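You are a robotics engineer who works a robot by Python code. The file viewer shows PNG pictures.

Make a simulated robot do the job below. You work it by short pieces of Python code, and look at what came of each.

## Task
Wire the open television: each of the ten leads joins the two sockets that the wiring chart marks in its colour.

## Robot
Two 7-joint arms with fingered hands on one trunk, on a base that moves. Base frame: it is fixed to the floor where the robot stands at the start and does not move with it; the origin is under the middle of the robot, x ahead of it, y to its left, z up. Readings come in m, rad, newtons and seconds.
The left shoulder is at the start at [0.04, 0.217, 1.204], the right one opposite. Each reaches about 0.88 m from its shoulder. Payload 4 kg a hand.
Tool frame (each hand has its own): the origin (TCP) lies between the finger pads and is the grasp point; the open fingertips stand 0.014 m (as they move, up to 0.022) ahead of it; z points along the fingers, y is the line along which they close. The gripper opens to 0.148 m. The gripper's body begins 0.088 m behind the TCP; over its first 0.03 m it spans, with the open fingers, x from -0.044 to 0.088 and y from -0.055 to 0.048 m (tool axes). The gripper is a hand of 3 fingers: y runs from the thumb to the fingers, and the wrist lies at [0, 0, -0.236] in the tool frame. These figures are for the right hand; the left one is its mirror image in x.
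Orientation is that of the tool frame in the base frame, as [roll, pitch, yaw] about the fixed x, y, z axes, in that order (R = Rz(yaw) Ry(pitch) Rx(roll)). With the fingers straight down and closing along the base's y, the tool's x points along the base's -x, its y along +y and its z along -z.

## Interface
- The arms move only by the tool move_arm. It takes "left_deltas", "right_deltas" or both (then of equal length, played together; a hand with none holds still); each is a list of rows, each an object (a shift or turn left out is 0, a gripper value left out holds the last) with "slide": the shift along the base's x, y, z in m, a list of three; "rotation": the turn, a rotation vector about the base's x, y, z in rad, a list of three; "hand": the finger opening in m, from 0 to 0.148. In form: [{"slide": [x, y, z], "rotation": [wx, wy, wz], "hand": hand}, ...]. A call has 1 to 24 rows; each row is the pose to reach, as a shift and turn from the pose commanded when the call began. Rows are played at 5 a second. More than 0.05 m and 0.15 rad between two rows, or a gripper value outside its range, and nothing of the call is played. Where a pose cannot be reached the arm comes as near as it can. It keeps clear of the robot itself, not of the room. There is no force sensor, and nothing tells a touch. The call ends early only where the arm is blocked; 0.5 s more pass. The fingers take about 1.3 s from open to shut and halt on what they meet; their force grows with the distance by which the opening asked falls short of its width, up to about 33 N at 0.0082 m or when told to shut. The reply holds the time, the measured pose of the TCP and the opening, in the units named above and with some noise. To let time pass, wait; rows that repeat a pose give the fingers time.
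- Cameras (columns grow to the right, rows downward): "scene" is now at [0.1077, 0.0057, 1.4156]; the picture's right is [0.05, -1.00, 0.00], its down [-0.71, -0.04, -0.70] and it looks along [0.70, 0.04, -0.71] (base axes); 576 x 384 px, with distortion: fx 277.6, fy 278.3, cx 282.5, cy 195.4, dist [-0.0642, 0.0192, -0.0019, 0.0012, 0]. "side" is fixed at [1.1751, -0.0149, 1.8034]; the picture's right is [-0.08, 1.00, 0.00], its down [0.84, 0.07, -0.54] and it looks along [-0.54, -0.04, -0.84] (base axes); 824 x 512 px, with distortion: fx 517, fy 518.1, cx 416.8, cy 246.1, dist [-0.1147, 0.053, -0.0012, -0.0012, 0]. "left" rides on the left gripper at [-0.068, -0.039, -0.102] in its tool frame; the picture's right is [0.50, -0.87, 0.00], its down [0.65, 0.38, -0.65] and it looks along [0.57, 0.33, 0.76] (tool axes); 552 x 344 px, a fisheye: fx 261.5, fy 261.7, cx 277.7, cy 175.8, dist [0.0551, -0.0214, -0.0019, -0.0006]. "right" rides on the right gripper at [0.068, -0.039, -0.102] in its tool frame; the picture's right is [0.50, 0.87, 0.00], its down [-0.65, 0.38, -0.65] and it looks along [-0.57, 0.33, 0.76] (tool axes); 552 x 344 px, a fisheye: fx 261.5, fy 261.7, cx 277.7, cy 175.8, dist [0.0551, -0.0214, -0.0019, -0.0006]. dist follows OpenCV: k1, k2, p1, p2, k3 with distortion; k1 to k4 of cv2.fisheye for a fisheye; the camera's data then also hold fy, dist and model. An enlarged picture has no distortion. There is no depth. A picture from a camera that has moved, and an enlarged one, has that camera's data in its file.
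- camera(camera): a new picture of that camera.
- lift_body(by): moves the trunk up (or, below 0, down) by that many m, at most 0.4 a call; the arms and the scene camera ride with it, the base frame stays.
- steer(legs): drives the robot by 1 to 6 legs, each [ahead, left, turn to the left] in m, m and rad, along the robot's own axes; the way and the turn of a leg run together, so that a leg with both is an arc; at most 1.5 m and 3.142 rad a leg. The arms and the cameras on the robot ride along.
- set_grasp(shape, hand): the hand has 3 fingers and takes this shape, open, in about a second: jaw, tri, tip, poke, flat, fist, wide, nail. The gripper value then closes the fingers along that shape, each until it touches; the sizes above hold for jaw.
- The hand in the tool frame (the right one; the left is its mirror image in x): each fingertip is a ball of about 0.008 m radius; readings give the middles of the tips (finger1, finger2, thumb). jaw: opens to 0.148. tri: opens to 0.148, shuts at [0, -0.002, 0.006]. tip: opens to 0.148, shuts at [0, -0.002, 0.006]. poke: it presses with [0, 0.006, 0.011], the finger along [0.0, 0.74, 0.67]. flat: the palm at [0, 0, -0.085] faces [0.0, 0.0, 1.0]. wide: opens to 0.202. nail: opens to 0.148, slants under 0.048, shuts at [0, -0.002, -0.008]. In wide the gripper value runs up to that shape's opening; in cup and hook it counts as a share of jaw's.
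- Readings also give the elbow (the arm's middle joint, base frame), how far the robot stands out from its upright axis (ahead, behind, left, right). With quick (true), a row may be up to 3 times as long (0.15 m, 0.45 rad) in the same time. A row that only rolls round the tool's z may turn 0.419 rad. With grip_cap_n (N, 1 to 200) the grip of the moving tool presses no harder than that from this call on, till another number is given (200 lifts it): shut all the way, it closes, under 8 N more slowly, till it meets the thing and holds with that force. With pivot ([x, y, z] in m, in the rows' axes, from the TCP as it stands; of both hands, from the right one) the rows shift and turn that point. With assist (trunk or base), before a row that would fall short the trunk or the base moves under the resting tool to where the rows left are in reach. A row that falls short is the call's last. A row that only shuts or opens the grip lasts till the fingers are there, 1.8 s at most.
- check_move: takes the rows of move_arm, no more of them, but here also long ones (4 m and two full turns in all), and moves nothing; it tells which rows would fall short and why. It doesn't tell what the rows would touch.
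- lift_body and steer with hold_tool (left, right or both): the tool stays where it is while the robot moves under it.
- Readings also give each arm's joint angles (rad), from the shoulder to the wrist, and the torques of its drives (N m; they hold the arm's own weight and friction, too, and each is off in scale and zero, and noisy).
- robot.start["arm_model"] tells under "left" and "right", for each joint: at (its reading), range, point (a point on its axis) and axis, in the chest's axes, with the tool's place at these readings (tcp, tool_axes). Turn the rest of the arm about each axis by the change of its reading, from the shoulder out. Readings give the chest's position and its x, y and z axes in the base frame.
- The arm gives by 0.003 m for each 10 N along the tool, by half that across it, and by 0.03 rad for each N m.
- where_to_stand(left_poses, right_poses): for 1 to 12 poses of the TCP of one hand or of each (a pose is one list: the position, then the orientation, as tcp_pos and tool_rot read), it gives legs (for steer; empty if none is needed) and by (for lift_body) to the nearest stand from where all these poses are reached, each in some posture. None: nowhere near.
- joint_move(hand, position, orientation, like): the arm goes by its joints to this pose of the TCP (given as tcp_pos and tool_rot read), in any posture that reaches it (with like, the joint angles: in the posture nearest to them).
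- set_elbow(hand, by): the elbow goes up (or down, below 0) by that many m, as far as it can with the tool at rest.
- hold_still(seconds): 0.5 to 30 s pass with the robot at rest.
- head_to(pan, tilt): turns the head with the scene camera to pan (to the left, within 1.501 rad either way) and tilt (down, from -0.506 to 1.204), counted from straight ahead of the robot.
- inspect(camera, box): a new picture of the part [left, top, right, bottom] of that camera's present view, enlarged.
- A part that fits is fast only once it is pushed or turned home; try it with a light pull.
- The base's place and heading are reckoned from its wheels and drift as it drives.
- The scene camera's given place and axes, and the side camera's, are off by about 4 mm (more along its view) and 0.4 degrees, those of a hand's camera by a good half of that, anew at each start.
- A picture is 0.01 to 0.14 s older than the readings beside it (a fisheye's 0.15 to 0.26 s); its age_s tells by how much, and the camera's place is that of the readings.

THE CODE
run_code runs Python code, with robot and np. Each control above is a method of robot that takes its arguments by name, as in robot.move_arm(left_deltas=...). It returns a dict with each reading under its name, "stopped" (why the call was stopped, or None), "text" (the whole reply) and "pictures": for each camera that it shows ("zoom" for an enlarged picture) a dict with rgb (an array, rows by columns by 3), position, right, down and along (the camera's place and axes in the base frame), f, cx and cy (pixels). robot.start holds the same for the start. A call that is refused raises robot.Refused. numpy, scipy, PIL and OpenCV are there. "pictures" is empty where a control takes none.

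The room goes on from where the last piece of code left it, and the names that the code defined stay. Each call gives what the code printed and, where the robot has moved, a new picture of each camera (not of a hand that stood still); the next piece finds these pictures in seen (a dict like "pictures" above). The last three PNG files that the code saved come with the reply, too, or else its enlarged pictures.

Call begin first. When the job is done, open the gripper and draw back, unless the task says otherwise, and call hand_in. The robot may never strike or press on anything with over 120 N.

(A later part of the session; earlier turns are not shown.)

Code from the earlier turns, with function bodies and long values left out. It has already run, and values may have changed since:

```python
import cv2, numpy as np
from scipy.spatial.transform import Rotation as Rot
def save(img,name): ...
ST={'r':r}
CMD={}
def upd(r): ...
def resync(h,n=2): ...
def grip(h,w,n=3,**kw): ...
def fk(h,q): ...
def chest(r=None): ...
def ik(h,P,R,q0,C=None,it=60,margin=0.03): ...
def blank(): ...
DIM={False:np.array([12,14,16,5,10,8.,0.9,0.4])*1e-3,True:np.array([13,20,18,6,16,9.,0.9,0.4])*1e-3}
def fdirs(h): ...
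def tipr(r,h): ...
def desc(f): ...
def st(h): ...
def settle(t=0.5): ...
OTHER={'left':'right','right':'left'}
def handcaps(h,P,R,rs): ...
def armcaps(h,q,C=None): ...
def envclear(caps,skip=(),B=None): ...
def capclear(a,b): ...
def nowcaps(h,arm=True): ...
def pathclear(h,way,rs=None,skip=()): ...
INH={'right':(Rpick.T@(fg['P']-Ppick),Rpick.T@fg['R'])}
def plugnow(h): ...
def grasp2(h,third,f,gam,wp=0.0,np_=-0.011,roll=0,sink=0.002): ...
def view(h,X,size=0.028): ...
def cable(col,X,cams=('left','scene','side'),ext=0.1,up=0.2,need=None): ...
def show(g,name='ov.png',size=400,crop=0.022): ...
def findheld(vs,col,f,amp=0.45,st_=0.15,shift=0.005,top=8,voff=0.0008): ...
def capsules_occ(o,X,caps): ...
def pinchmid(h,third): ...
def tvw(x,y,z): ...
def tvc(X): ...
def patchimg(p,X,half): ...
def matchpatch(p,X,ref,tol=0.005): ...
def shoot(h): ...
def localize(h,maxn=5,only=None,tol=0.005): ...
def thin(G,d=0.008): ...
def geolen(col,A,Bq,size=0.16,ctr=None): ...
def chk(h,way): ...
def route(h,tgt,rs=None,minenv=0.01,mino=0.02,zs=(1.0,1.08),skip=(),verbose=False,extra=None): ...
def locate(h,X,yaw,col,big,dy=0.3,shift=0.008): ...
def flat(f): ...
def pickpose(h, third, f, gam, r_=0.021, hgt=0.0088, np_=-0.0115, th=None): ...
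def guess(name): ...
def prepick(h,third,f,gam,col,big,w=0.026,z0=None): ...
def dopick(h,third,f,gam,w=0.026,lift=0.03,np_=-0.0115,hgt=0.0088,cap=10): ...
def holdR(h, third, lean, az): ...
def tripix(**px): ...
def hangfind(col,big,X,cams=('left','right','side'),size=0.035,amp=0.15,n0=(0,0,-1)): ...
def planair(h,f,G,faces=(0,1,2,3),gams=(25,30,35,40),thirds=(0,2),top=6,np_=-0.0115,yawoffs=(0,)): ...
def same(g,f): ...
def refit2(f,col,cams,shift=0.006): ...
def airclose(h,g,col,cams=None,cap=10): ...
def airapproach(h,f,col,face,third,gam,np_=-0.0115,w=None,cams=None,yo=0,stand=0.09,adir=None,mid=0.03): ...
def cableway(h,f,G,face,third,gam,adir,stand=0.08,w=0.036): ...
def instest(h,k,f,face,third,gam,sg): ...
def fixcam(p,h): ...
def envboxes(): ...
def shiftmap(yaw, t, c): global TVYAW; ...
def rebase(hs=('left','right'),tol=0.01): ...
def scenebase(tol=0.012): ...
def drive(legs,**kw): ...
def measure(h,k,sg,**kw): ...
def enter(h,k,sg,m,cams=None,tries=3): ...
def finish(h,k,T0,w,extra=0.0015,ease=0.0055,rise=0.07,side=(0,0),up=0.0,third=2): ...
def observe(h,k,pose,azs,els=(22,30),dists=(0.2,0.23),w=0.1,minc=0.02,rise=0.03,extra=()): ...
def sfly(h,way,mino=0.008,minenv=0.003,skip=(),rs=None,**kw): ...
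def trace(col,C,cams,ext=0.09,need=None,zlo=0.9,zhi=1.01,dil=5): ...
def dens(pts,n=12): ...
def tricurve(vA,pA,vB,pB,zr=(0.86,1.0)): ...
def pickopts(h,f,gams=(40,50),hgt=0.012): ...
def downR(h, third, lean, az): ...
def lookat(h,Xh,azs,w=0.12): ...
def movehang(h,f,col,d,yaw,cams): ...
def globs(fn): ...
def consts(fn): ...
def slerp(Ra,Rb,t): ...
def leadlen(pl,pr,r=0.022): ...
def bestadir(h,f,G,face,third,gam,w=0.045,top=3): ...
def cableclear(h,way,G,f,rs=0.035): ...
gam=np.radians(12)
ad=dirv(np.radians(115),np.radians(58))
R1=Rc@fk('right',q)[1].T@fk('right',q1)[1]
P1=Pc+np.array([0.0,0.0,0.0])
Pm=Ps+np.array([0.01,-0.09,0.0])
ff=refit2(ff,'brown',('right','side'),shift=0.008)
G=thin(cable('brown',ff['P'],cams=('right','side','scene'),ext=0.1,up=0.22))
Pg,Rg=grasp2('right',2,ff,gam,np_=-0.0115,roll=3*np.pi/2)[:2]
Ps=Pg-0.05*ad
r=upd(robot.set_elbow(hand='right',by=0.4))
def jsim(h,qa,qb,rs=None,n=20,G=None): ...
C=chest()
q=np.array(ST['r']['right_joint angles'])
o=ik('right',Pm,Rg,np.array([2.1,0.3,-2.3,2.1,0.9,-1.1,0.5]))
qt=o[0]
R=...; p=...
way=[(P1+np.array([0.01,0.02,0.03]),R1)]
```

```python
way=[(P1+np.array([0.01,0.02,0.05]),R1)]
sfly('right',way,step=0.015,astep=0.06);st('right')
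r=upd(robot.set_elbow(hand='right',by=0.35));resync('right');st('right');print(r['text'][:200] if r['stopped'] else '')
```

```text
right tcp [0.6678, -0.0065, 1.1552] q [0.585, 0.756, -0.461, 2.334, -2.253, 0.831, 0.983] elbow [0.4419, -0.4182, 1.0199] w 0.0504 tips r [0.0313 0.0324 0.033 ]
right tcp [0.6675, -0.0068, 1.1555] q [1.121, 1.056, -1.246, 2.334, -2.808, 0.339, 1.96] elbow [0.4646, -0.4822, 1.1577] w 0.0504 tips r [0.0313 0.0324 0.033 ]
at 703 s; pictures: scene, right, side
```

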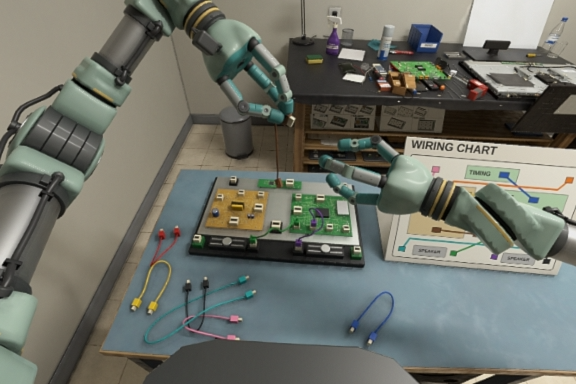

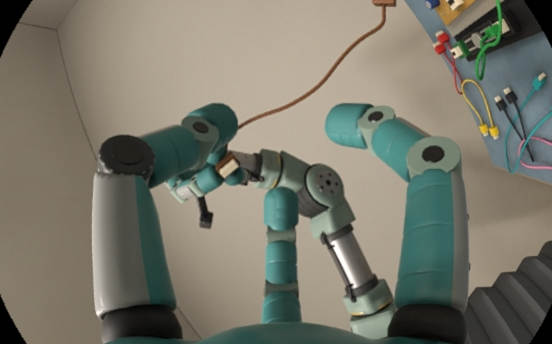

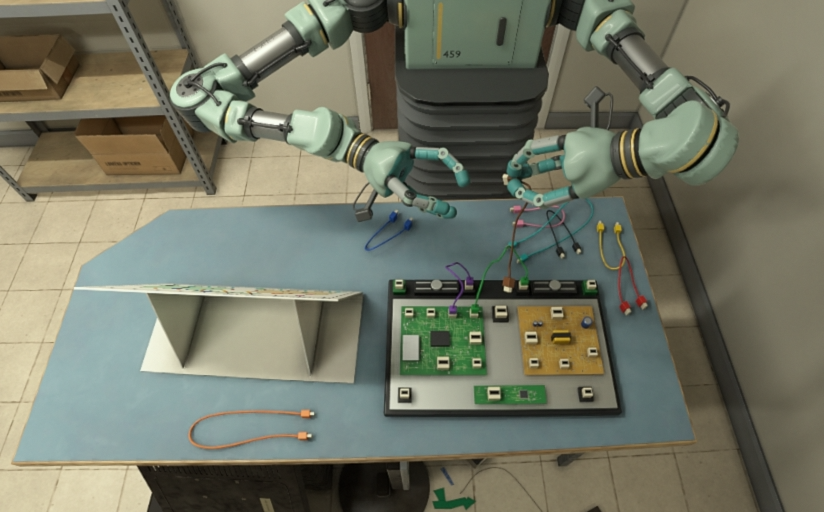

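```python
q=np.array(ST['r']['right_joint angles']);C=chest()
Pc,Rc=CMD['right']
for nm,(P_,R_,q0) in dict(same=(Pc+np.array([-0.01,-0.02,0.0]),Rc,np.array([1.12,1.06,-1.25,2.33,0.33,-0.34,-1.18])),direct=(Pm,Rg,qt)).items():
    qq,ok=ik('right',P_,R_,q0);print(nm,qq.round(2),ok,jsim('right',q,qq,G=G))
    for t in np.linspace(0,1,5):
        p,R=fk('right',q+(qq-q)*t)[:2];print('   ',(C[0]+C[1]@p).round(3),(C[1]@R)[:,2].round(2))
```

```text
same [ 1.11  1.12 -1.26  2.34  0.5  -0.27 -1.03] True {'env': (0.1144, 'chart'), 'other': 0.081, 'arm': (0.1981, 'chartbk'), 'cable': 0.081}
    [ 0.663 -0.009  1.159] [ 0.45  0.89 -0.07]
    [0.618 0.004 1.159] [ 0.26  0.96 -0.07]
    [0.61  0.001 1.189] [0.23 0.97 0.06]
    [ 0.638 -0.013  1.195] [0.36 0.93 0.09]
    [ 0.657 -0.027  1.155] [ 0.45  0.89 -0.08]
direct [ 2.19  0.29 -2.36  2.16  1.13 -1.23  0.61] True {'env': (0.0925, 'chart'), 'other': -0.016, 'arm': (0.197, 'chartbk'), 'cable': -0.007}
    [ 0.663 -0.009  1.159] [ 0.45  0.89 -0.07]
    [0.576 0.082 1.201] [0.04 1.   0.06]
    [0.6   0.135 1.231] [0.13 0.98 0.12]
    [0.693 0.132 1.159] [ 0.53  0.81 -0.25]
    [ 0.752 -0.019  1.085] [ 0.75  0.11 -0.65]
at 703 s; pictures: none, as the robot has not moved
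```

```python
def jmove(h,P,R,like):
    r=upd(robot.joint_move(hand=h,position=[float(x) for x in P],orientation=[float(x) for x in Rot.from_matrix(R).as_euler('xyz')],like=[float(x) for x in like]))
    if r['stopped']: print('!!',r['stopped'])
    resync(h);st(h);return r
qq,ok=ik('right',Pc+np.array([-0.01,-0.02,0.0]),Rc,np.array([1.12,1.06,-1.25,2.33,0.33,-0.34,-1.18]))
r=jmove('right',Pc+np.array([-0.01,-0.02,0.0]),Rc,qq)
way=[(Pm,Rg)];print(pathclear('right',way),chk('right',way),cableclear('right',way,G,ff,0.033))
```

```text
right tcp [0.657, -0.0263, 1.1566] q [1.126, 1.134, -1.26, 2.36, 0.476, -0.269, -1.005] elbow [0.4454, -0.4968, 1.166] w 0.0504 tips r [0.0313 0.0324 0.033 ]
{'ik': True, 'env': (0.0925, 'chart'), 'other': 0.078, 'arm': (0.1536, 'chartbk'), 'q': array([ 1.39,  0.52, -1.32,  2.16,  1.39, -2.14,  0.27])} every row is in reach [0.096 0.092 0.086 0.085 0.079 0.078 0.073 0.075]
at 709 s; pictures: scene, right, side
```

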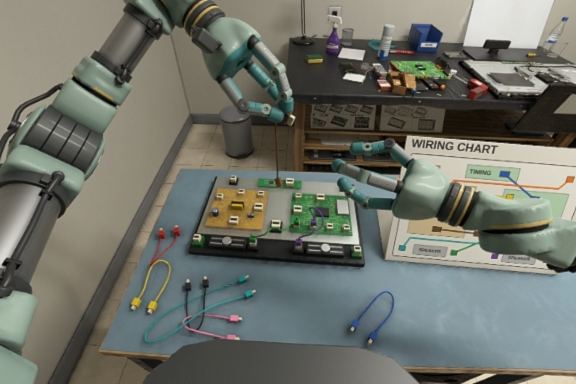

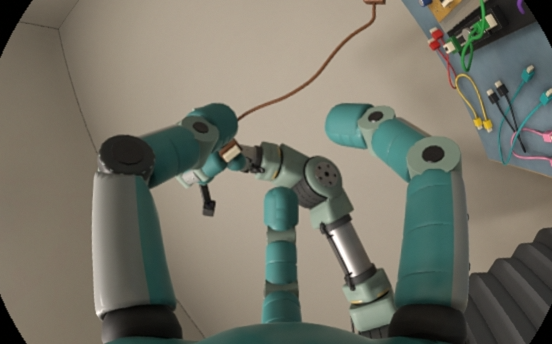

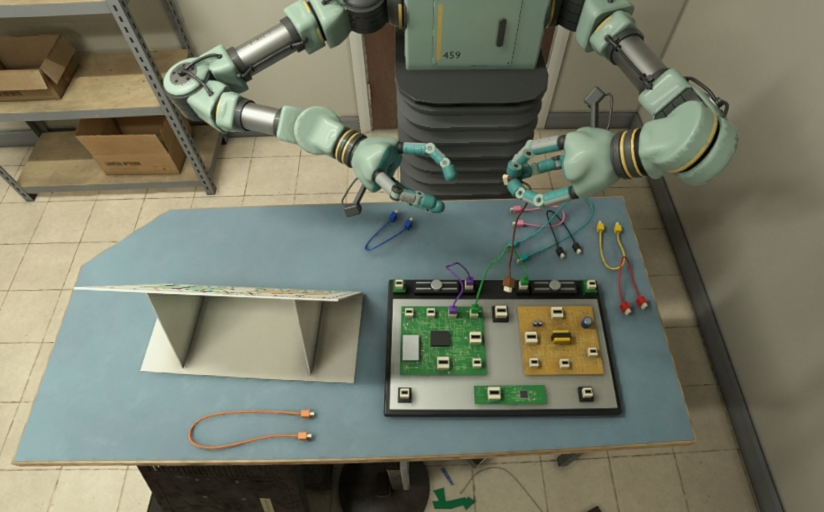

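```python
sfly('right',way,step=0.02,astep=0.1);st('right')
r=upd(robot.set_elbow(hand='right',by=0.15));resync('right');st('right');settle(0.5)
ff=refit2(ff,'brown',('right','side'),shift=0.008);show(ff,size=330)
G=thin(cable('brown',ff['P'],cams=('right','side','scene'),ext=0.1,up=0.22))
Pg,Rg=grasp2('right',2,ff,gam,np_=-0.0115,roll=3*np.pi/2)[:2];Ps=Pg-0.05*ad
print(cableway('right',ff,G,3,2,gam,ad,stand=0.05,w=0.042));print(cableclear('right',[(Ps,Rg)],G,ff,0.03),pathclear('right',[(Ps,Rg)],rs=0.03))
```

```text
right tcp [0.7539, -0.0191, 1.085] q [1.422, 0.525, -1.358, 2.176, 1.396, -2.122, 0.284] elbow [0.5875, -0.3162, 1.1911] w 0.0504 tips r [0.0313 0.0324 0.033 ]
right tcp [0.7526, -0.0176, 1.0837] q [1.906, 0.48, -1.972, 2.175, 1.271, -1.604, 0.438] elbow [0.5787, -0.3062, 1.336] w 0.0504 tips r [0.0313 0.0324 0.033 ]
P [0.7439 0.1054 1.0224] n [ 0.8126 -0.0772 -0.5776] w [-0.5528 -0.416  -0.7221] inl 98/126 rms 0.047 [ 0.3 -0.1 -0.1 -0.3  0.1  0.1]
Traceback (most recent call last):
  File "code136", line 6, in <module>
    print(cableway('right',ff,G,3,2,gam,ad,stand=0.05,w=0.042));print(cableclear('right',[(Ps,Rg)],G,ff,0.03),pathclear('right',[(Ps,Rg)],rs=0.03))
          ~~~~~~~~^^^^^^^^^^^^^^^^^^^^^^^^^^^^^^^^^^^^^^^^^^^^
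ValueError: need at least one array to concatenate
at 715 s; pictures: scene, right, side, ov.png
```

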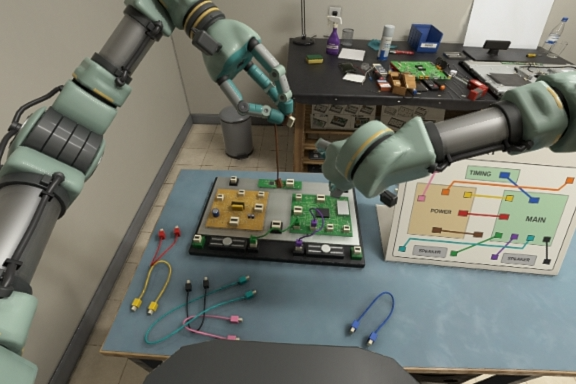

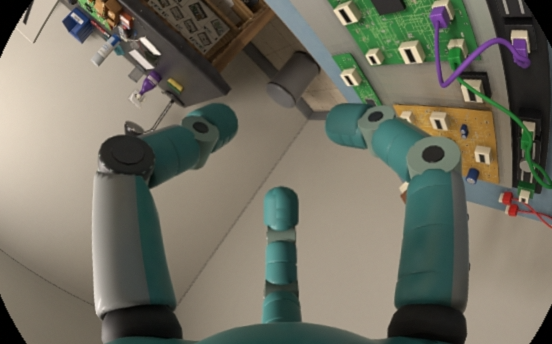

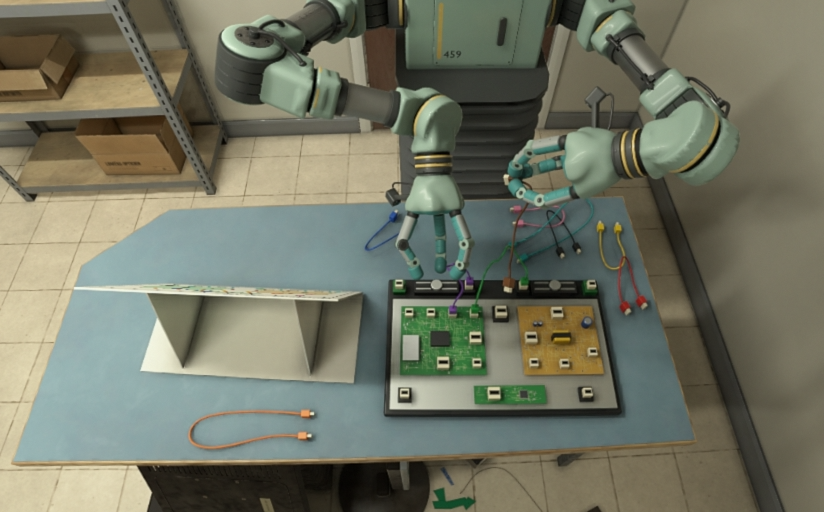

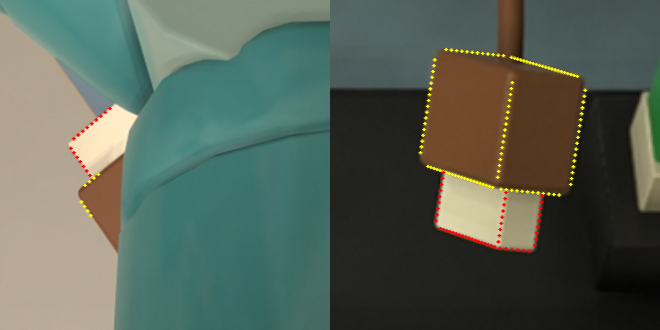

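```python
G=thin(cable('brown',ff['P'],cams=('side','scene'),ext=0.1,up=0.22));print(len(G),G[np.argsort(G[:,2])][::4].round(3))
st('left')
Pp,Rp=plugnow('left');fL=dict(P=Pp,R=Rp,D=DIM[True])
vs=[view('side',Pp),view('scene',Pp),view('left',Pp)]
gL=findheld([vs[0]],'brown',fL);print(desc(gL));show(gL)
save(np.hstack([cv2.resize(np.asarray(v['rgb']),(400,400)) for v in vs]),'lh.png')
```

```text
145 [[0.738 0.107 1.016]
 [0.742 0.11  1.021]
 [0.731 0.1   1.027]
 [0.722 0.106 1.03 ]
 [0.732 0.113 1.032]
 [0.718 0.105 1.038]
 [0.757 0.111 1.045]
 [0.753 0.111 1.049]
 [0.747 0.11  1.055]
 [0.756 0.11  1.067]
 [0.701 0.104 1.073]
 [0.687 0.104 1.083]
 [0.717 0.103 1.093]
 [0.711 0.102 1.103]
 [0.707 0.101 1.116]
 [0.703 0.101 1.129]
 [0.796 0.081 1.133]
 [0.799 0.081 1.14 ]
 [0.804 0.08  1.147]
 [0.81  0.095 1.15 ]
 [0.811 0.081 1.153]
 [0.803 0.083 1.156]
 [0.807 0.085 1.16 ]
 [0.822 0.085 1.162]
 [0.81  0.083 1.17 ]
 [0.802 0.084 1.172]
 [0.819 0.077 1.174]
 [0.778 0.087 1.176]
 [0.745 0.091 1.177]
 [0.787 0.083 1.18 ]
 [0.811 0.083 1.182]
 [0.758 0.088 1.184]
 [0.701 0.105 1.188]
 [0.721 0.095 1.19 ]
 [0.79  0.083 1.195]
 [0.672 0.102 1.213]
 [0.68  0.079 1.229]]
left tcp [0.6798, 0.0909, 1.2404] q [1.506, 0.358, -0.845, 1.232, -1.808, 2.19, 2.501] elbow [0.5349, 0.3764, 1.2331] w 0.0069 tips r [0.0045 0.0145 0.0106]
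P [0.677  0.0791 1.2238] n [-0.3129 -0.8969 -0.3125] w [-0.0973 -0.297   0.9499] inl 53/65 rms 0.056 [ 0.0124  0.0278 -0.013 ]
P [0.677  0.0791 1.2238] n [-0.3129 -0.8969 -0.3125] w [-0.0973 -0.297   0.9499] inl 53/65 rms 0.056
at 715 s; pictures: ov.png, lh.png
```

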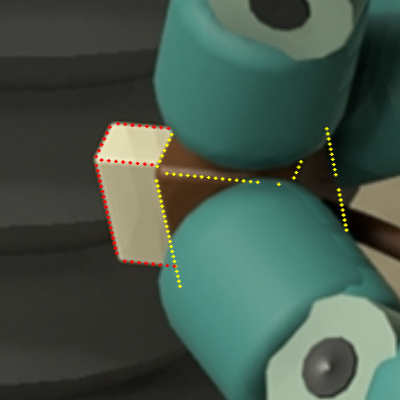

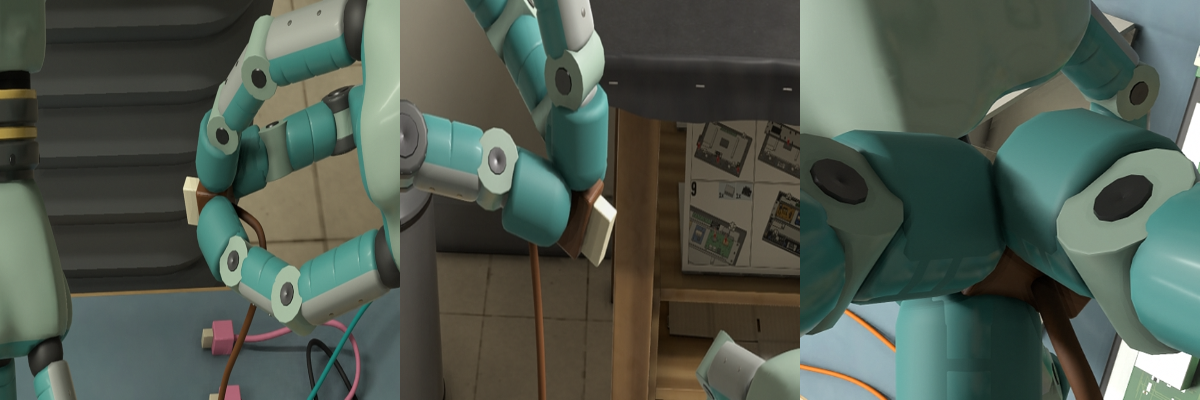

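```python
G=np.array([g for g in G if (g[2]<1.04 or g[0]<0.725) and g[1]>0.09])
print(cableway('right',ff,G,3,2,gam,ad,stand=0.05,w=0.042));print(cableclear('right',[(Ps,Rg)],G,ff,0.03),pathclear('right',[(Ps,Rg)],rs=0.03))
g=airapproach('right',ff,'brown',3,2,gam,cams=('right','side'),adir=ad,stand=0.05,mid=0.025);st('right')
```

```text
[-0.003, -0.0, 0.002, 0.001, 0.003, 0.006]
[ 0.062  0.045  0.028  0.012 -0.005] {'ik': True, 'env': (0.1158, 'chart'), 'other': 0.0229, 'arm': (0.2392, 'chart'), 'q': array([ 1.87,  0.21, -1.95,  2.01,  1.34, -1.66,  0.53])}
route 1 {'ik': True, 'env': (0.051, 'plug_green2'), 'other': 0.0662, 'arm': (0.19, 'chart'), 'q': array([ 1.69,  0.05, -2.02,  1.9 ,  1.23, -1.74,  0.69])}
P [0.7352 0.1076 1.0233] n [ 0.7284  0.0913 -0.679 ] w [-0.5982 -0.3984 -0.6953] inl 56/83 rms 0.045 [-0.9  1.6  0.8  0.9 -1.6 -0.8]
P [0.7291 0.1113 1.0256] n [ 0.7691  0.004  -0.6391] w [-0.6305 -0.1589 -0.7598] inl 46/55 rms 0.057 [ 0. -0. -0. -0.  0.  0.]
pinch error (side, out, down) [3.9 5.2 7.6]
P [0.7291 0.1171 1.024 ] n [ 0.8599  0.0959 -0.5014] w [-0.4191 -0.4281 -0.8007] inl 39/54 rms 0.049 [-0.3  0.2  0.2  0.3 -0.2 -0.2]
pinch error (side, out, down) [ 0.3  4.8 -1.8]
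P [0.7309 0.1212 1.0192] n [ 0.9881  0.043  -0.1478] w [-0.0369 -0.866  -0.4987] inl 37/64 rms 0.050 [-0.3  0.3  0.2  0.3 -0.3 -0.3]
pinch error (side, out, down) [-5.5  8.8 -1. ]
right tcp [0.7172, 0.1061, 1.0355] q [1.751, 0.253, -1.888, 2.033, 1.223, -1.501, 0.452] elbow [0.6067, -0.2232, 1.2917] w 0.0414 tips r [0.0286 0.029  0.0294]
at 732 s; pictures: scene, right, side, ov.png
```

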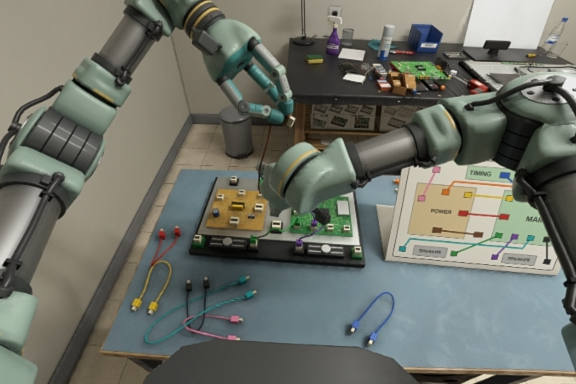

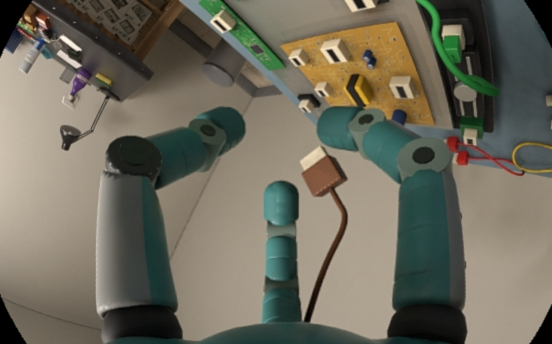

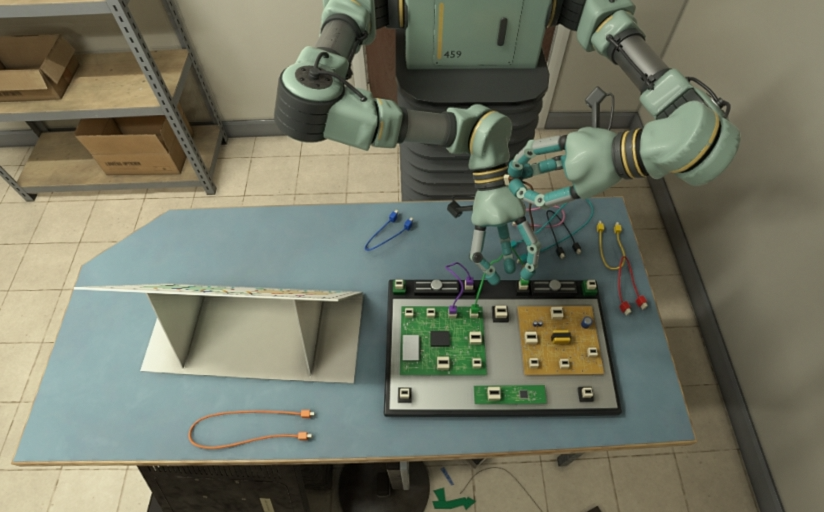

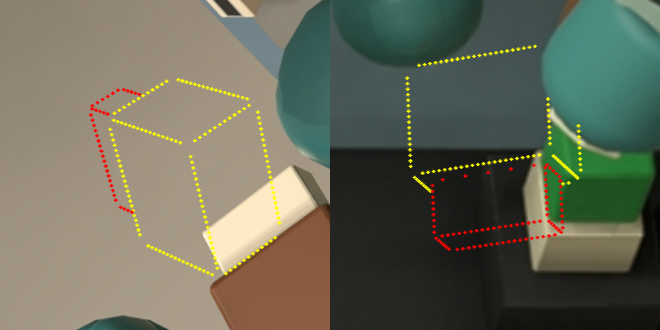

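```python
Pc,Rc=CMD['right']
sfly('right',[(Pc+np.array([-0.012,-0.04,0.0]),Rc)],step=0.006);settle(3.0)
ff=hangfind('brown',True,np.array([0.738,0.107,1.025]),cams=('right','side'),amp=0.45,n0=(0.8,0,-0.6))
```

```text
P [0.7368 0.1114 1.0216] n [ 0.7998 -0.0858 -0.5941] w [-0.5773 -0.3812 -0.7221] inl 165/207 rms 0.046 [-0.2229  0.7113  0.2971  0.2239 -0.7113 -0.2958]
at 737 s; pictures: scene, right, side, ov.png
```

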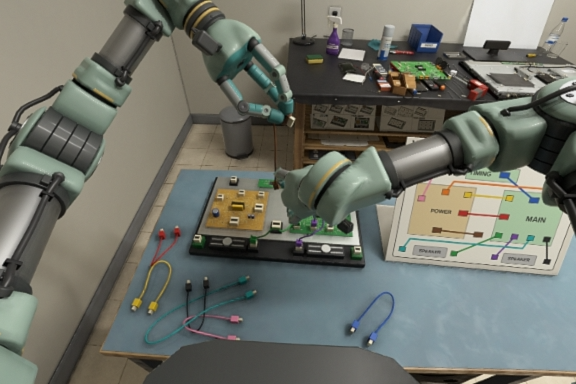

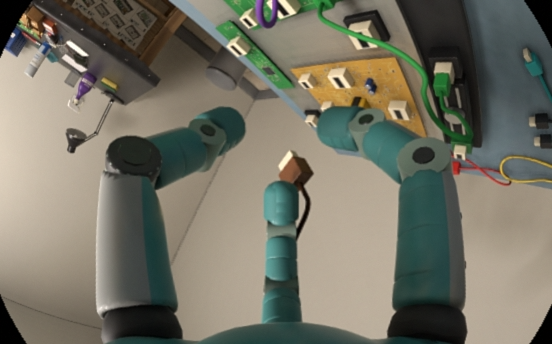

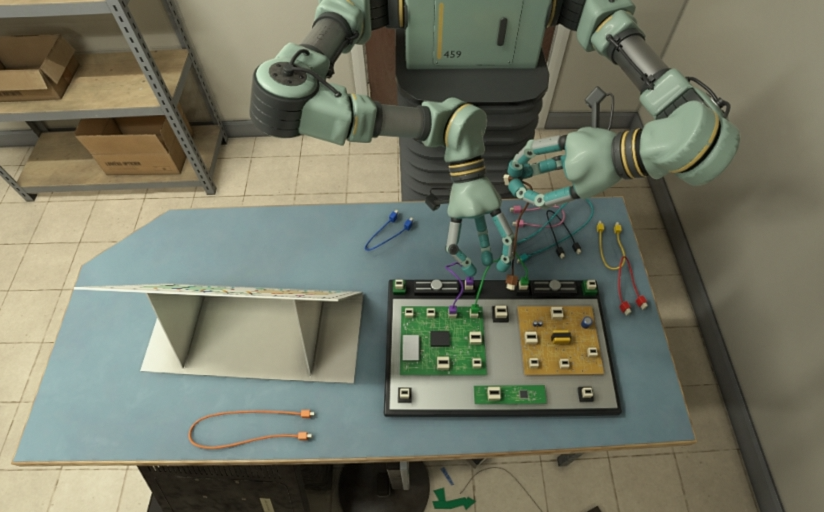

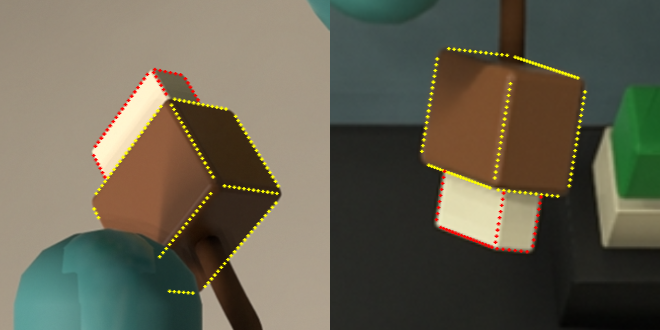

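```python
SRC={}
def define(code):
    exec(code,globals())
    import re
    for m in re.finditer(r'^def (\w+)',code,re.M): SRC[m.group(1)]=code
define('''
def gpose(h,third,f,face,gam,delta=0.0,np_=-0.0115):
    P,R=grasp2(h,third,f,gam,np_=np_,roll=face*np.pi/2)[:2]
    c=f['P']+f['R'][:,2]*np_
    ax=R@fdirs(h)[third];n=f['R'][:,2];ax=ax-n*(ax@n);ax/=np.linalg.norm(ax)
    Q=cv2.Rodrigues(ax*delta)[0]
    return c+Q@(P-c),Q@R
def gcaps(G,f,rmin=0.022):
    return [(g,g,0.002) for g in G if np.linalg.norm(g-(f['P']-0.008*f['R'][:,2]))>rmin]
''')
G=np.array(dens(np.array([(0.701,0.104,1.196),(0.695,0.102,1.157),(0.694,0.102,1.136),(0.699,0.103,1.11),(0.708,0.105,1.085),(0.710,0.108,1.05),(0.721,0.111,1.035)]),n=3));print(G.shape)
Gc=gcaps(G,ff);oc=nowcaps('left')
for gm in (5,12,20,28):
    print(gm,[(dl,round(capclear(handcaps('right',*gpose('right',2,ff,3,np.radians(gm),np.radians(dl)),[0.029]*3),Gc),3)) for dl in (-30,-20,-10,0,10,20,30)])
for dl in (-20,20): print(dl,gpose('right',2,ff,3,0.2,np.radians(dl))[1][:,2].round(2))
```

```text
(19, 3)
5 [(-30, -0.023), (-20, -0.014), (-10, 0.0), (0, 0.016), (10, 0.019), (20, 0.016), (30, 0.013)]
12 [(-30, -0.037), (-20, -0.023), (-10, -0.006), (0, 0.011), (10, 0.019), (20, 0.016), (30, 0.013)]
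20 [(-30, -0.043), (-20, -0.025), (-10, -0.008), (0, 0.006), (10, 0.012), (20, 0.015), (30, 0.012)]
28 [(-30, -0.028), (-20, -0.018), (-10, -0.009), (0, -0.004), (10, 0.003), (20, 0.01), (30, 0.011)]
-20 [ 0.51 -0.02 -0.86]
20 [ 0.9   0.23 -0.38]
at 737 s; pictures: none, as the robot has not moved
```

```python
define('''
def plugcaps(f):
    c=f['P'];R=f['R'];hw=f['D'][1]/2-0.004
    return [(c+R[:,2]*z-R[:,1]*hw,c+R[:,2]*z+R[:,1]*hw,0.007) for z in (-0.011,-0.004,0.003)]
def wayclear(h,way,caps,rs=None,start=None):
    rs=tipr(ST['r'],h) if rs is None else [rs]*3
    rows=mkrows(*(start or CMD[h]),way,step=0.005,astep=0.05)
    return np.round([capclear(handcaps(h,r[0],r[1],rs),caps) for r in rows],3)
def pincherr(h,third,g,face,gam,delta,np_=-0.0115):
    i=[v['h'] for v in g['views']].index(h) if h in [v['h'] for v in g['views']] else None
    g2=dict(g)
    if i is not None: g2['P']=g['P']+np.asarray(g['offs']).reshape(-1,3)[i]
    Pg,Rg=gpose(h,third,g2,face,gam,delta,np_)
    Pn,Rn=tcpof(g['views'][i],h) if i is not None else TR(ST['r'],h)
    return Pg-Pn,Rg,Rn
''')
print(ff['views'][0].keys(),np.shape(ff['offs']),ff['R'].round(2))
gam=np.radians(12);dl=np.radians(10)
Pg,Rg=gpose('right',2,ff,3,gam,dl)
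print(Pg-CMD['right'][0])
print(wayclear('right',[(Pg,Rg)],gcaps(G,ff)),wayclear('right',[(Pg,Rg)],plugcaps(ff)),pathclear('right',[(Pg,Rg)]))
print(pincherr('right',2,ff,3,gam,dl)[0])
```

```text
dict_keys(['position', 'right', 'down', 'along', 'f', 'cx', 'cy', 'age_s', 'rgb', 'caps', 'h', 'lab', 'occ']) (2, 3) [[ 0.16 -0.58  0.8 ]
 [-0.92 -0.38 -0.09]
 [ 0.35 -0.72 -0.59]]
[ 0.0198  0.0371 -0.0006]
[-0.008 -0.006 -0.002  0.002  0.004  0.007  0.011  0.015  0.019] [ 0.011  0.008  0.005  0.002 -0.    -0.001 -0.     0.002  0.004] {'ik': True, 'env': (0.0881, 'plug_purple2'), 'other': 0.0742, 'arm': (0.1937, 'chart'), 'q': array([ 1.71,  0.13, -2.  ,  2.05,  1.12, -1.86,  0.78])}
[ 0.0213  0.0377 -0.0008]
at 737 s; pictures: none, as the robot has not moved
```

```python
def inhand(G,P,R):
    L=(G-P)@R
    return [(int(np.degrees(np.arctan2(l[1],l[0]))),int(np.hypot(l[0],l[1])*1000),int(l[2]*1000)) for l in L[::-1][::2]]
print('now',inhand(G,*CMD['right']))
for gm,d_ in ((12,10),(5,0),(12,0),(0,10),(-10,10),(12,25)):
    print(gm,d_,inhand(G,*gpose('right',2,ff,3,np.radians(gm),np.radians(d_))))
hc=handcaps('right',np.zeros(3),np.eye(3),[0.029]*3)
for c in hc: print(np.round(c[0],3),np.round(c[1],3),c[2])
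```

```text
now [(130, 42, 21), (131, 44, 9), (139, 49, -5), (151, 59, -23), (154, 65, -39), (157, 73, -55), (160, 82, -70), (163, 91, -79), (166, 106, -92), (170, 126, -107)]
12 10 [(102, 8, -3), (131, 9, -14), (172, 17, -27), (-172, 35, -41), (-169, 45, -55), (-168, 57, -68), (-167, 70, -80), (-166, 83, -86), (-166, 101, -95), (-165, 125, -105)]
5 0 [(92, 7, -3), (120, 5, -15), (-172, 11, -28), (-159, 28, -44), (-156, 37, -59), (-155, 48, -73), (-155, 59, -87), (-155, 71, -95), (-156, 88, -106), (-157, 110, -119)]
12 0 [(92, 8, -3), (110, 7, -15), (165, 11, -29), (-172, 26, -46), (-169, 35, -62), (-167, 45, -76), (-166, 55, -90), (-165, 66, -99), (-165, 83, -110), (-165, 105, -124)]
0 10 [(106, 7, -2), (157, 6, -13), (-165, 17, -25), (-157, 37, -37), (-155, 49, -50), (-154, 62, -62), (-154, 76, -73), (-154, 89, -78), (-155, 108, -86), (-156, 132, -94)]
-10 10 [(110, 5, -2), (-172, 6, -12), (-150, 19, -22), (-148, 40, -32), (-146, 54, -44), (-146, 68, -54), (-146, 82, -64), (-147, 96, -69), (-148, 115, -75), (-150, 140, -82)]
12 25 [(116, 9, -2), (150, 12, -12), (177, 24, -22), (-171, 45, -30), (-169, 59, -41), (-168, 73, -51), (-167, 89, -59), (-166, 102, -63), (-165, 122, -67), (-165, 148, -71)]
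[0.025 0.014 0.006] [ 0.041  0.024 -0.01 ] 0.0085
[ 0.041  0.024 -0.01 ] [ 0.05   0.029 -0.042] 0.009
[ 0.05   0.029 -0.042] [ 0.032  0.018 -0.088] 0.011
[-0.025  0.014  0.006] [-0.041  0.024 -0.01 ] 0.0085
[-0.041  0.024 -0.01 ] [-0.05   0.029 -0.042] 0.009
[-0.05   0.029 -0.042] [-0.032  0.018 -0.088] 0.011
[ 0.    -0.029  0.006] [ 0.    -0.047 -0.01 ] 0.0085
[ 0.    -0.047 -0.01 ] [ 0.    -0.058 -0.042] 0.009
[ 0.    -0.058 -0.042] [ 0.    -0.037 -0.088] 0.011
[ 0.     0.    -0.122] [ 0.     0.    -0.135] 0.05
[ 0.    0.   -0.15] [ 0.   0.  -0.2] 0.04
[ 0.     0.    -0.236] [ 0.     0.    -0.237] 0.06
[ 0.074 -0.044 -0.111] [ 0.074 -0.044 -0.111] 0.022
[ 0.074 -0.044 -0.111] [ 0.    0.   -0.15] 0.012
at 737 s; pictures: none, as the robot has not moved
```

```python
Pc,Rc=CMD['right']
w1=(Pc+Rc@np.array([0.045,-0.005,-0.015]),Rc)
w2=(Pg+Rg@np.array([0.06,0.028,-0.025]),Rg)
w3=(Pg+Rg@np.array([0.022,0.012,-0.012]),Rg)
way=[w1,w2,w3,(Pg,Rg)]
a=wayclear('right',way,gcaps(G,ff));b=wayclear('right',way,plugcaps(ff));print(a,b,pathclear('right',way),chk('right',way))
if a[6:].min()>0.008 and b[:-3].min()>0.003:
    sfly('right',[w1,w2],step=0.008);settle(2.0)
    ff=refit2(ff,'brown',('right','side'),shift=0.008);show(ff,size=330)
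```

```text
[-0.002  0.002  0.005  0.009  0.013  0.018  0.022  0.027  0.031  0.035  0.033  0.03   0.029  0.027  0.027  0.026  0.027  0.028  0.03   0.032  0.034
  0.037  0.04   0.043  0.039  0.035  0.03   0.026  0.023  0.019  0.016  0.013  0.011  0.01   0.01   0.011  0.013  0.016  0.019] [0.017 0.018 0.021 0.024 0.027 0.031 0.034 0.038 0.042 0.046 0.043 0.04  0.037 0.035 0.033 0.032 0.031 0.03  0.03  0.03  0.03  0.031 0.033 0.035
 0.031 0.026 0.023 0.019 0.015 0.012 0.01  0.008 0.006 0.004 0.002 0.001 0.001 0.002 0.004] {'ik': True, 'env': (0.0567, 'plug_green2'), 'other': 0.082, 'arm': (0.1746, 'chart'), 'q': array([ 1.71,  0.13, -2.  ,  2.05,  1.12, -1.87,  0.77])} every row is in reach
at 737 s; pictures: scene, side
```

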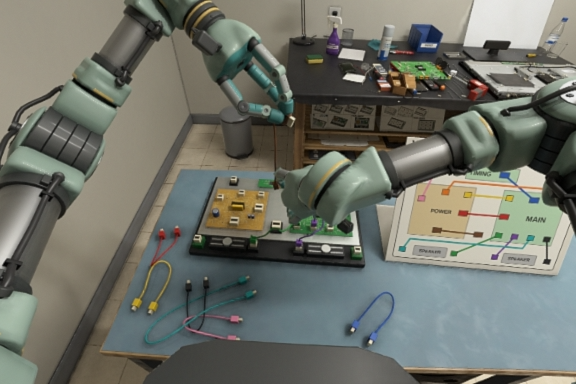

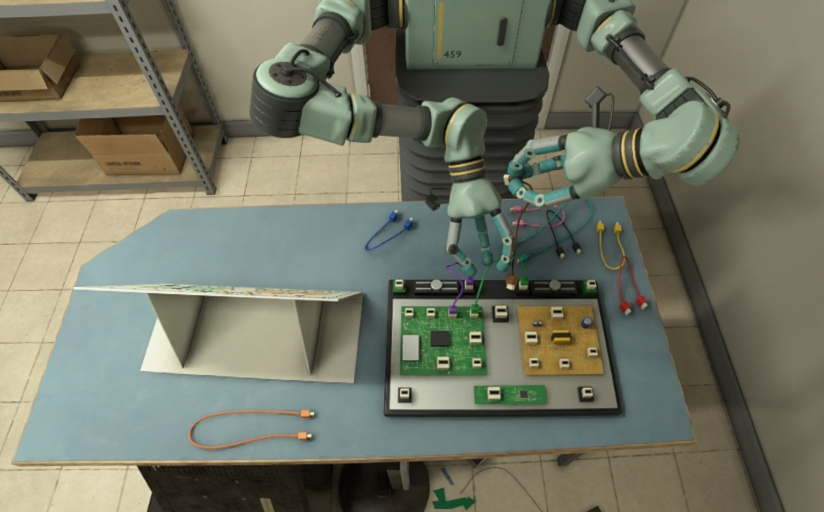

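```python
w3=(Pg+Rg@np.array([0.014,0.008,-0.018]),Rg)
way=[w1,w2,w3,(Pg,Rg)]
a=wayclear('right',way,gcaps(G,ff),rs=0.032);b=wayclear('right',way,plugcaps(ff),rs=0.032);print(a,b)
if a[6:].min()>0.008 and b.min()>0.003:
    sfly('right',[w1],step=0.006);grip('right',0.049,n=2);sfly('right',[w2],step=0.01);settle(2.5);st('right')
    ff=refit2(ff,'brown',('right','side'),shift=0.012);show(ff,size=330)
```

```text
[-0.004  0.     0.003  0.007  0.011  0.016  0.02   0.025  0.029  0.033  0.031  0.029  0.027  0.026  0.025  0.025  0.026  0.027  0.029  0.031  0.034
  0.037  0.04   0.043  0.038  0.034  0.03   0.026  0.023  0.019  0.016  0.013  0.01   0.009  0.008  0.009  0.011  0.014  0.017  0.021] [0.016 0.017 0.02  0.022 0.025 0.029 0.032 0.036 0.04  0.044 0.041 0.038 0.036 0.033 0.031 0.03  0.029 0.028 0.028 0.029 0.029 0.031 0.032 0.034
 0.031 0.027 0.024 0.021 0.018 0.016 0.014 0.013 0.012 0.011 0.01  0.008 0.006 0.006 0.006 0.007]
at 737 s; pictures: none, as the robot has not moved
```

```python
sfly('right',[w1],step=0.006);grip('right',0.049,n=2);sfly('right',[w2],step=0.01);settle(2.5);st('right')
ff=refit2(ff,'brown',('right','side'),shift=0.012);show(ff,size=330)
```

```text
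right tcp [0.6697, 0.101, 0.9914] q [1.637, 0.045, -2.072, 2.176, 1.206, -2.129, 1.077] elbow [0.6038, -0.1492, 1.2442] w 0.0487 tips r [0.0309 0.0323 0.0329]
P [0.739  0.1094 1.0214] n [ 0.8017 -0.0599 -0.5948] w [-0.5645 -0.4031 -0.7203] inl 157/185 rms 0.051 [ 0.2 -0.  -0.1 -0.2  0.   0.1]
at 745 s; pictures: scene, right, side, ov.png
```

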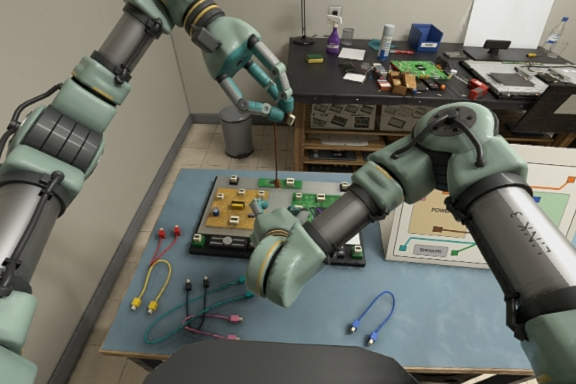

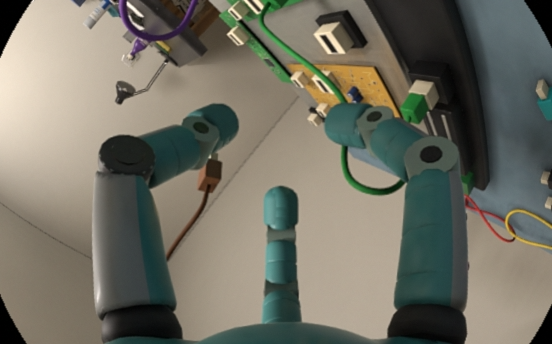

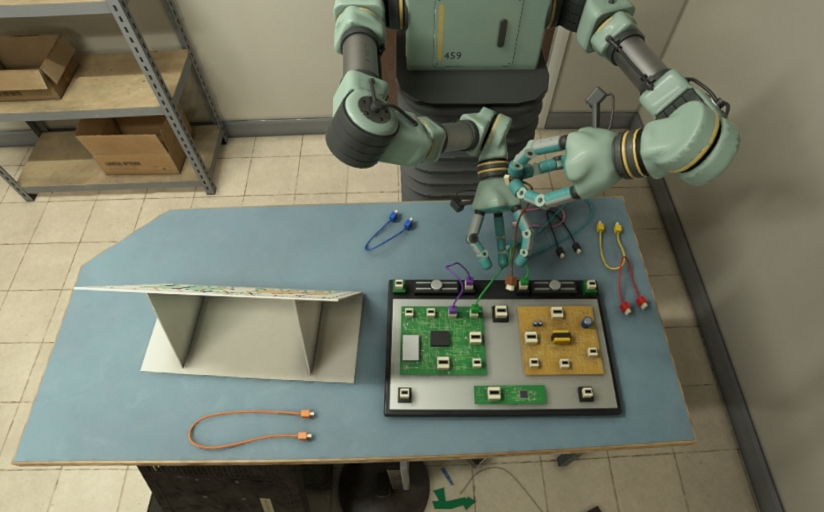

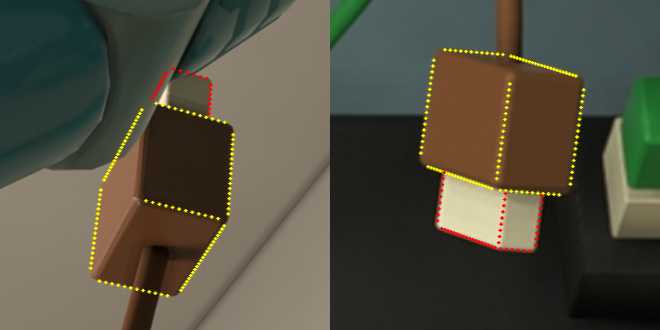

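```python
define('''
def homein(h,f,col,third,face,gam,dl,cams,pre=None,np_=-0.0115,tries=3):
    """pre: tool-frame offset of an intermediate stop"""
    Pg,Rg=gpose(h,third,f,face,gam,dl,np_)
    if pre is not None:
        fly(h,[(Pg+Rg@np.array(pre),Rg)],step=0.007);settle(0.5)
        g=refit2(f,col,cams,shift=0.006)
        if g['inl']<0.65*g['n']: print('bad fit');show(g,size=330);return None
        f=g;e,Rg,Rn=pincherr(h,third,f,face,gam,dl,np_)
        fly(h,[(CMD[h][0]+e,Rg)],step=0.005)
    else: fly(h,[(Pg,Rg)],step=0.005)
    for i in range(tries):
        settle(0.5);g=refit2(f,col,cams,shift=0.005)
        if g['inl']<0.65*g['n']: print('bad fit');show(g,size=330);return None
        f=g;e,Rg,Rn=pincherr(h,third,f,face,gam,dl,np_);print('err tool mm',(Rn.T@e*1000).round(1),'rot',np.degrees(np.linalg.norm(logR(Rg@Rn.T))).round(1))
        if np.linalg.norm(e)<0.0018 or np.linalg.norm(e)>0.009: break
        fly(h,[(CMD[h][0]+e,CMD[h][1])],step=0.004)
    show(f,size=330);return f
''')
g=homein('right',ff,'brown',2,3,gam,dl,('right','side'),pre=(0.014,0.008,-0.018));st('right')
```

```text
P [0.7387 0.1098 1.0214] n [ 0.8022 -0.0639 -0.5936] w [-0.5647 -0.4038 -0.7197] inl 207/236 rms 0.043 [ 0.1  0.4 -0.1 -0.1 -0.4  0.1]
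P [0.7393 0.1097 1.0229] n [ 0.8033 -0.0631 -0.5922] w [-0.5632 -0.4039 -0.7209] inl 203/235 rms 0.040 [-0.1  0.5  0.3  0.1 -0.5 -0.3]
err tool mm [-0.3  0.5  0.1] rot 0.5
right tcp [0.7303, 0.1014, 1.0346] q [1.714, 0.159, -2.007, 2.075, 1.073, -1.822, 0.738] elbow [0.6072, -0.1883, 1.2765] w 0.0487 tips r [0.0309 0.0323 0.0329]
at 751 s; pictures: scene, right, side, ov.png
```

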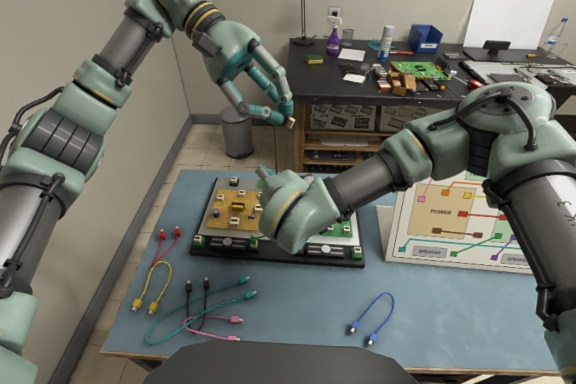

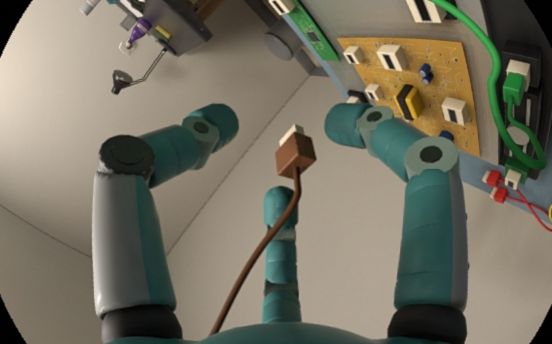

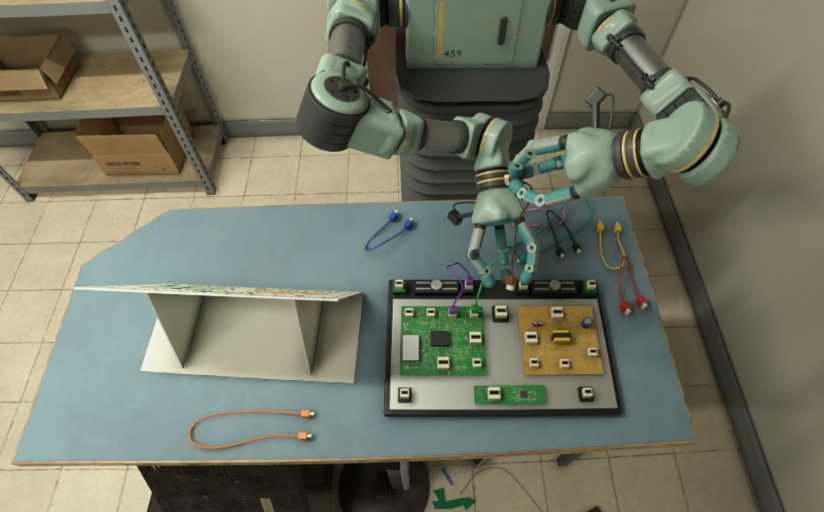

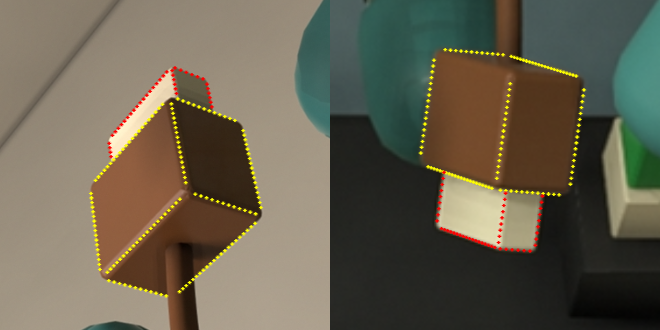

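```python
gR=airclose('right',g,'brown',cams=('right','side'))
st('right');print(INH['right'])
```

```text
0.0114
P [0.7393 0.1084 1.0249] n [ 0.8481 -0.0591 -0.5266] w [-0.5008 -0.4139 -0.7602] inl 108/138 rms 0.053 [-0.1251  0.4714  0.1667  0.1116 -0.5278 -0.1082]
z in plug [-0.2407 -0.0986  0.9656] tips [[-0.6, 14.7, -7.5], [-0.7, -16.3, -11.7], [12.7, -0.8, -7.7]]
right tcp [0.7302, 0.1014, 1.0347] q [1.714, 0.159, -2.007, 2.075, 1.073, -1.822, 0.738] elbow [0.6072, -0.1883, 1.2765] w 0.0114 tips r [0.0171 0.0181 0.0052]
(array([0.0011, 0.0057, 0.014 ]), array([[-0.0118,  0.9951,  0.0986],
       [-0.9705,  0.0124, -0.2407],
       [-0.2407, -0.0986,  0.9656]]))
at 756 s; pictures: scene, right, side, ov.png
```

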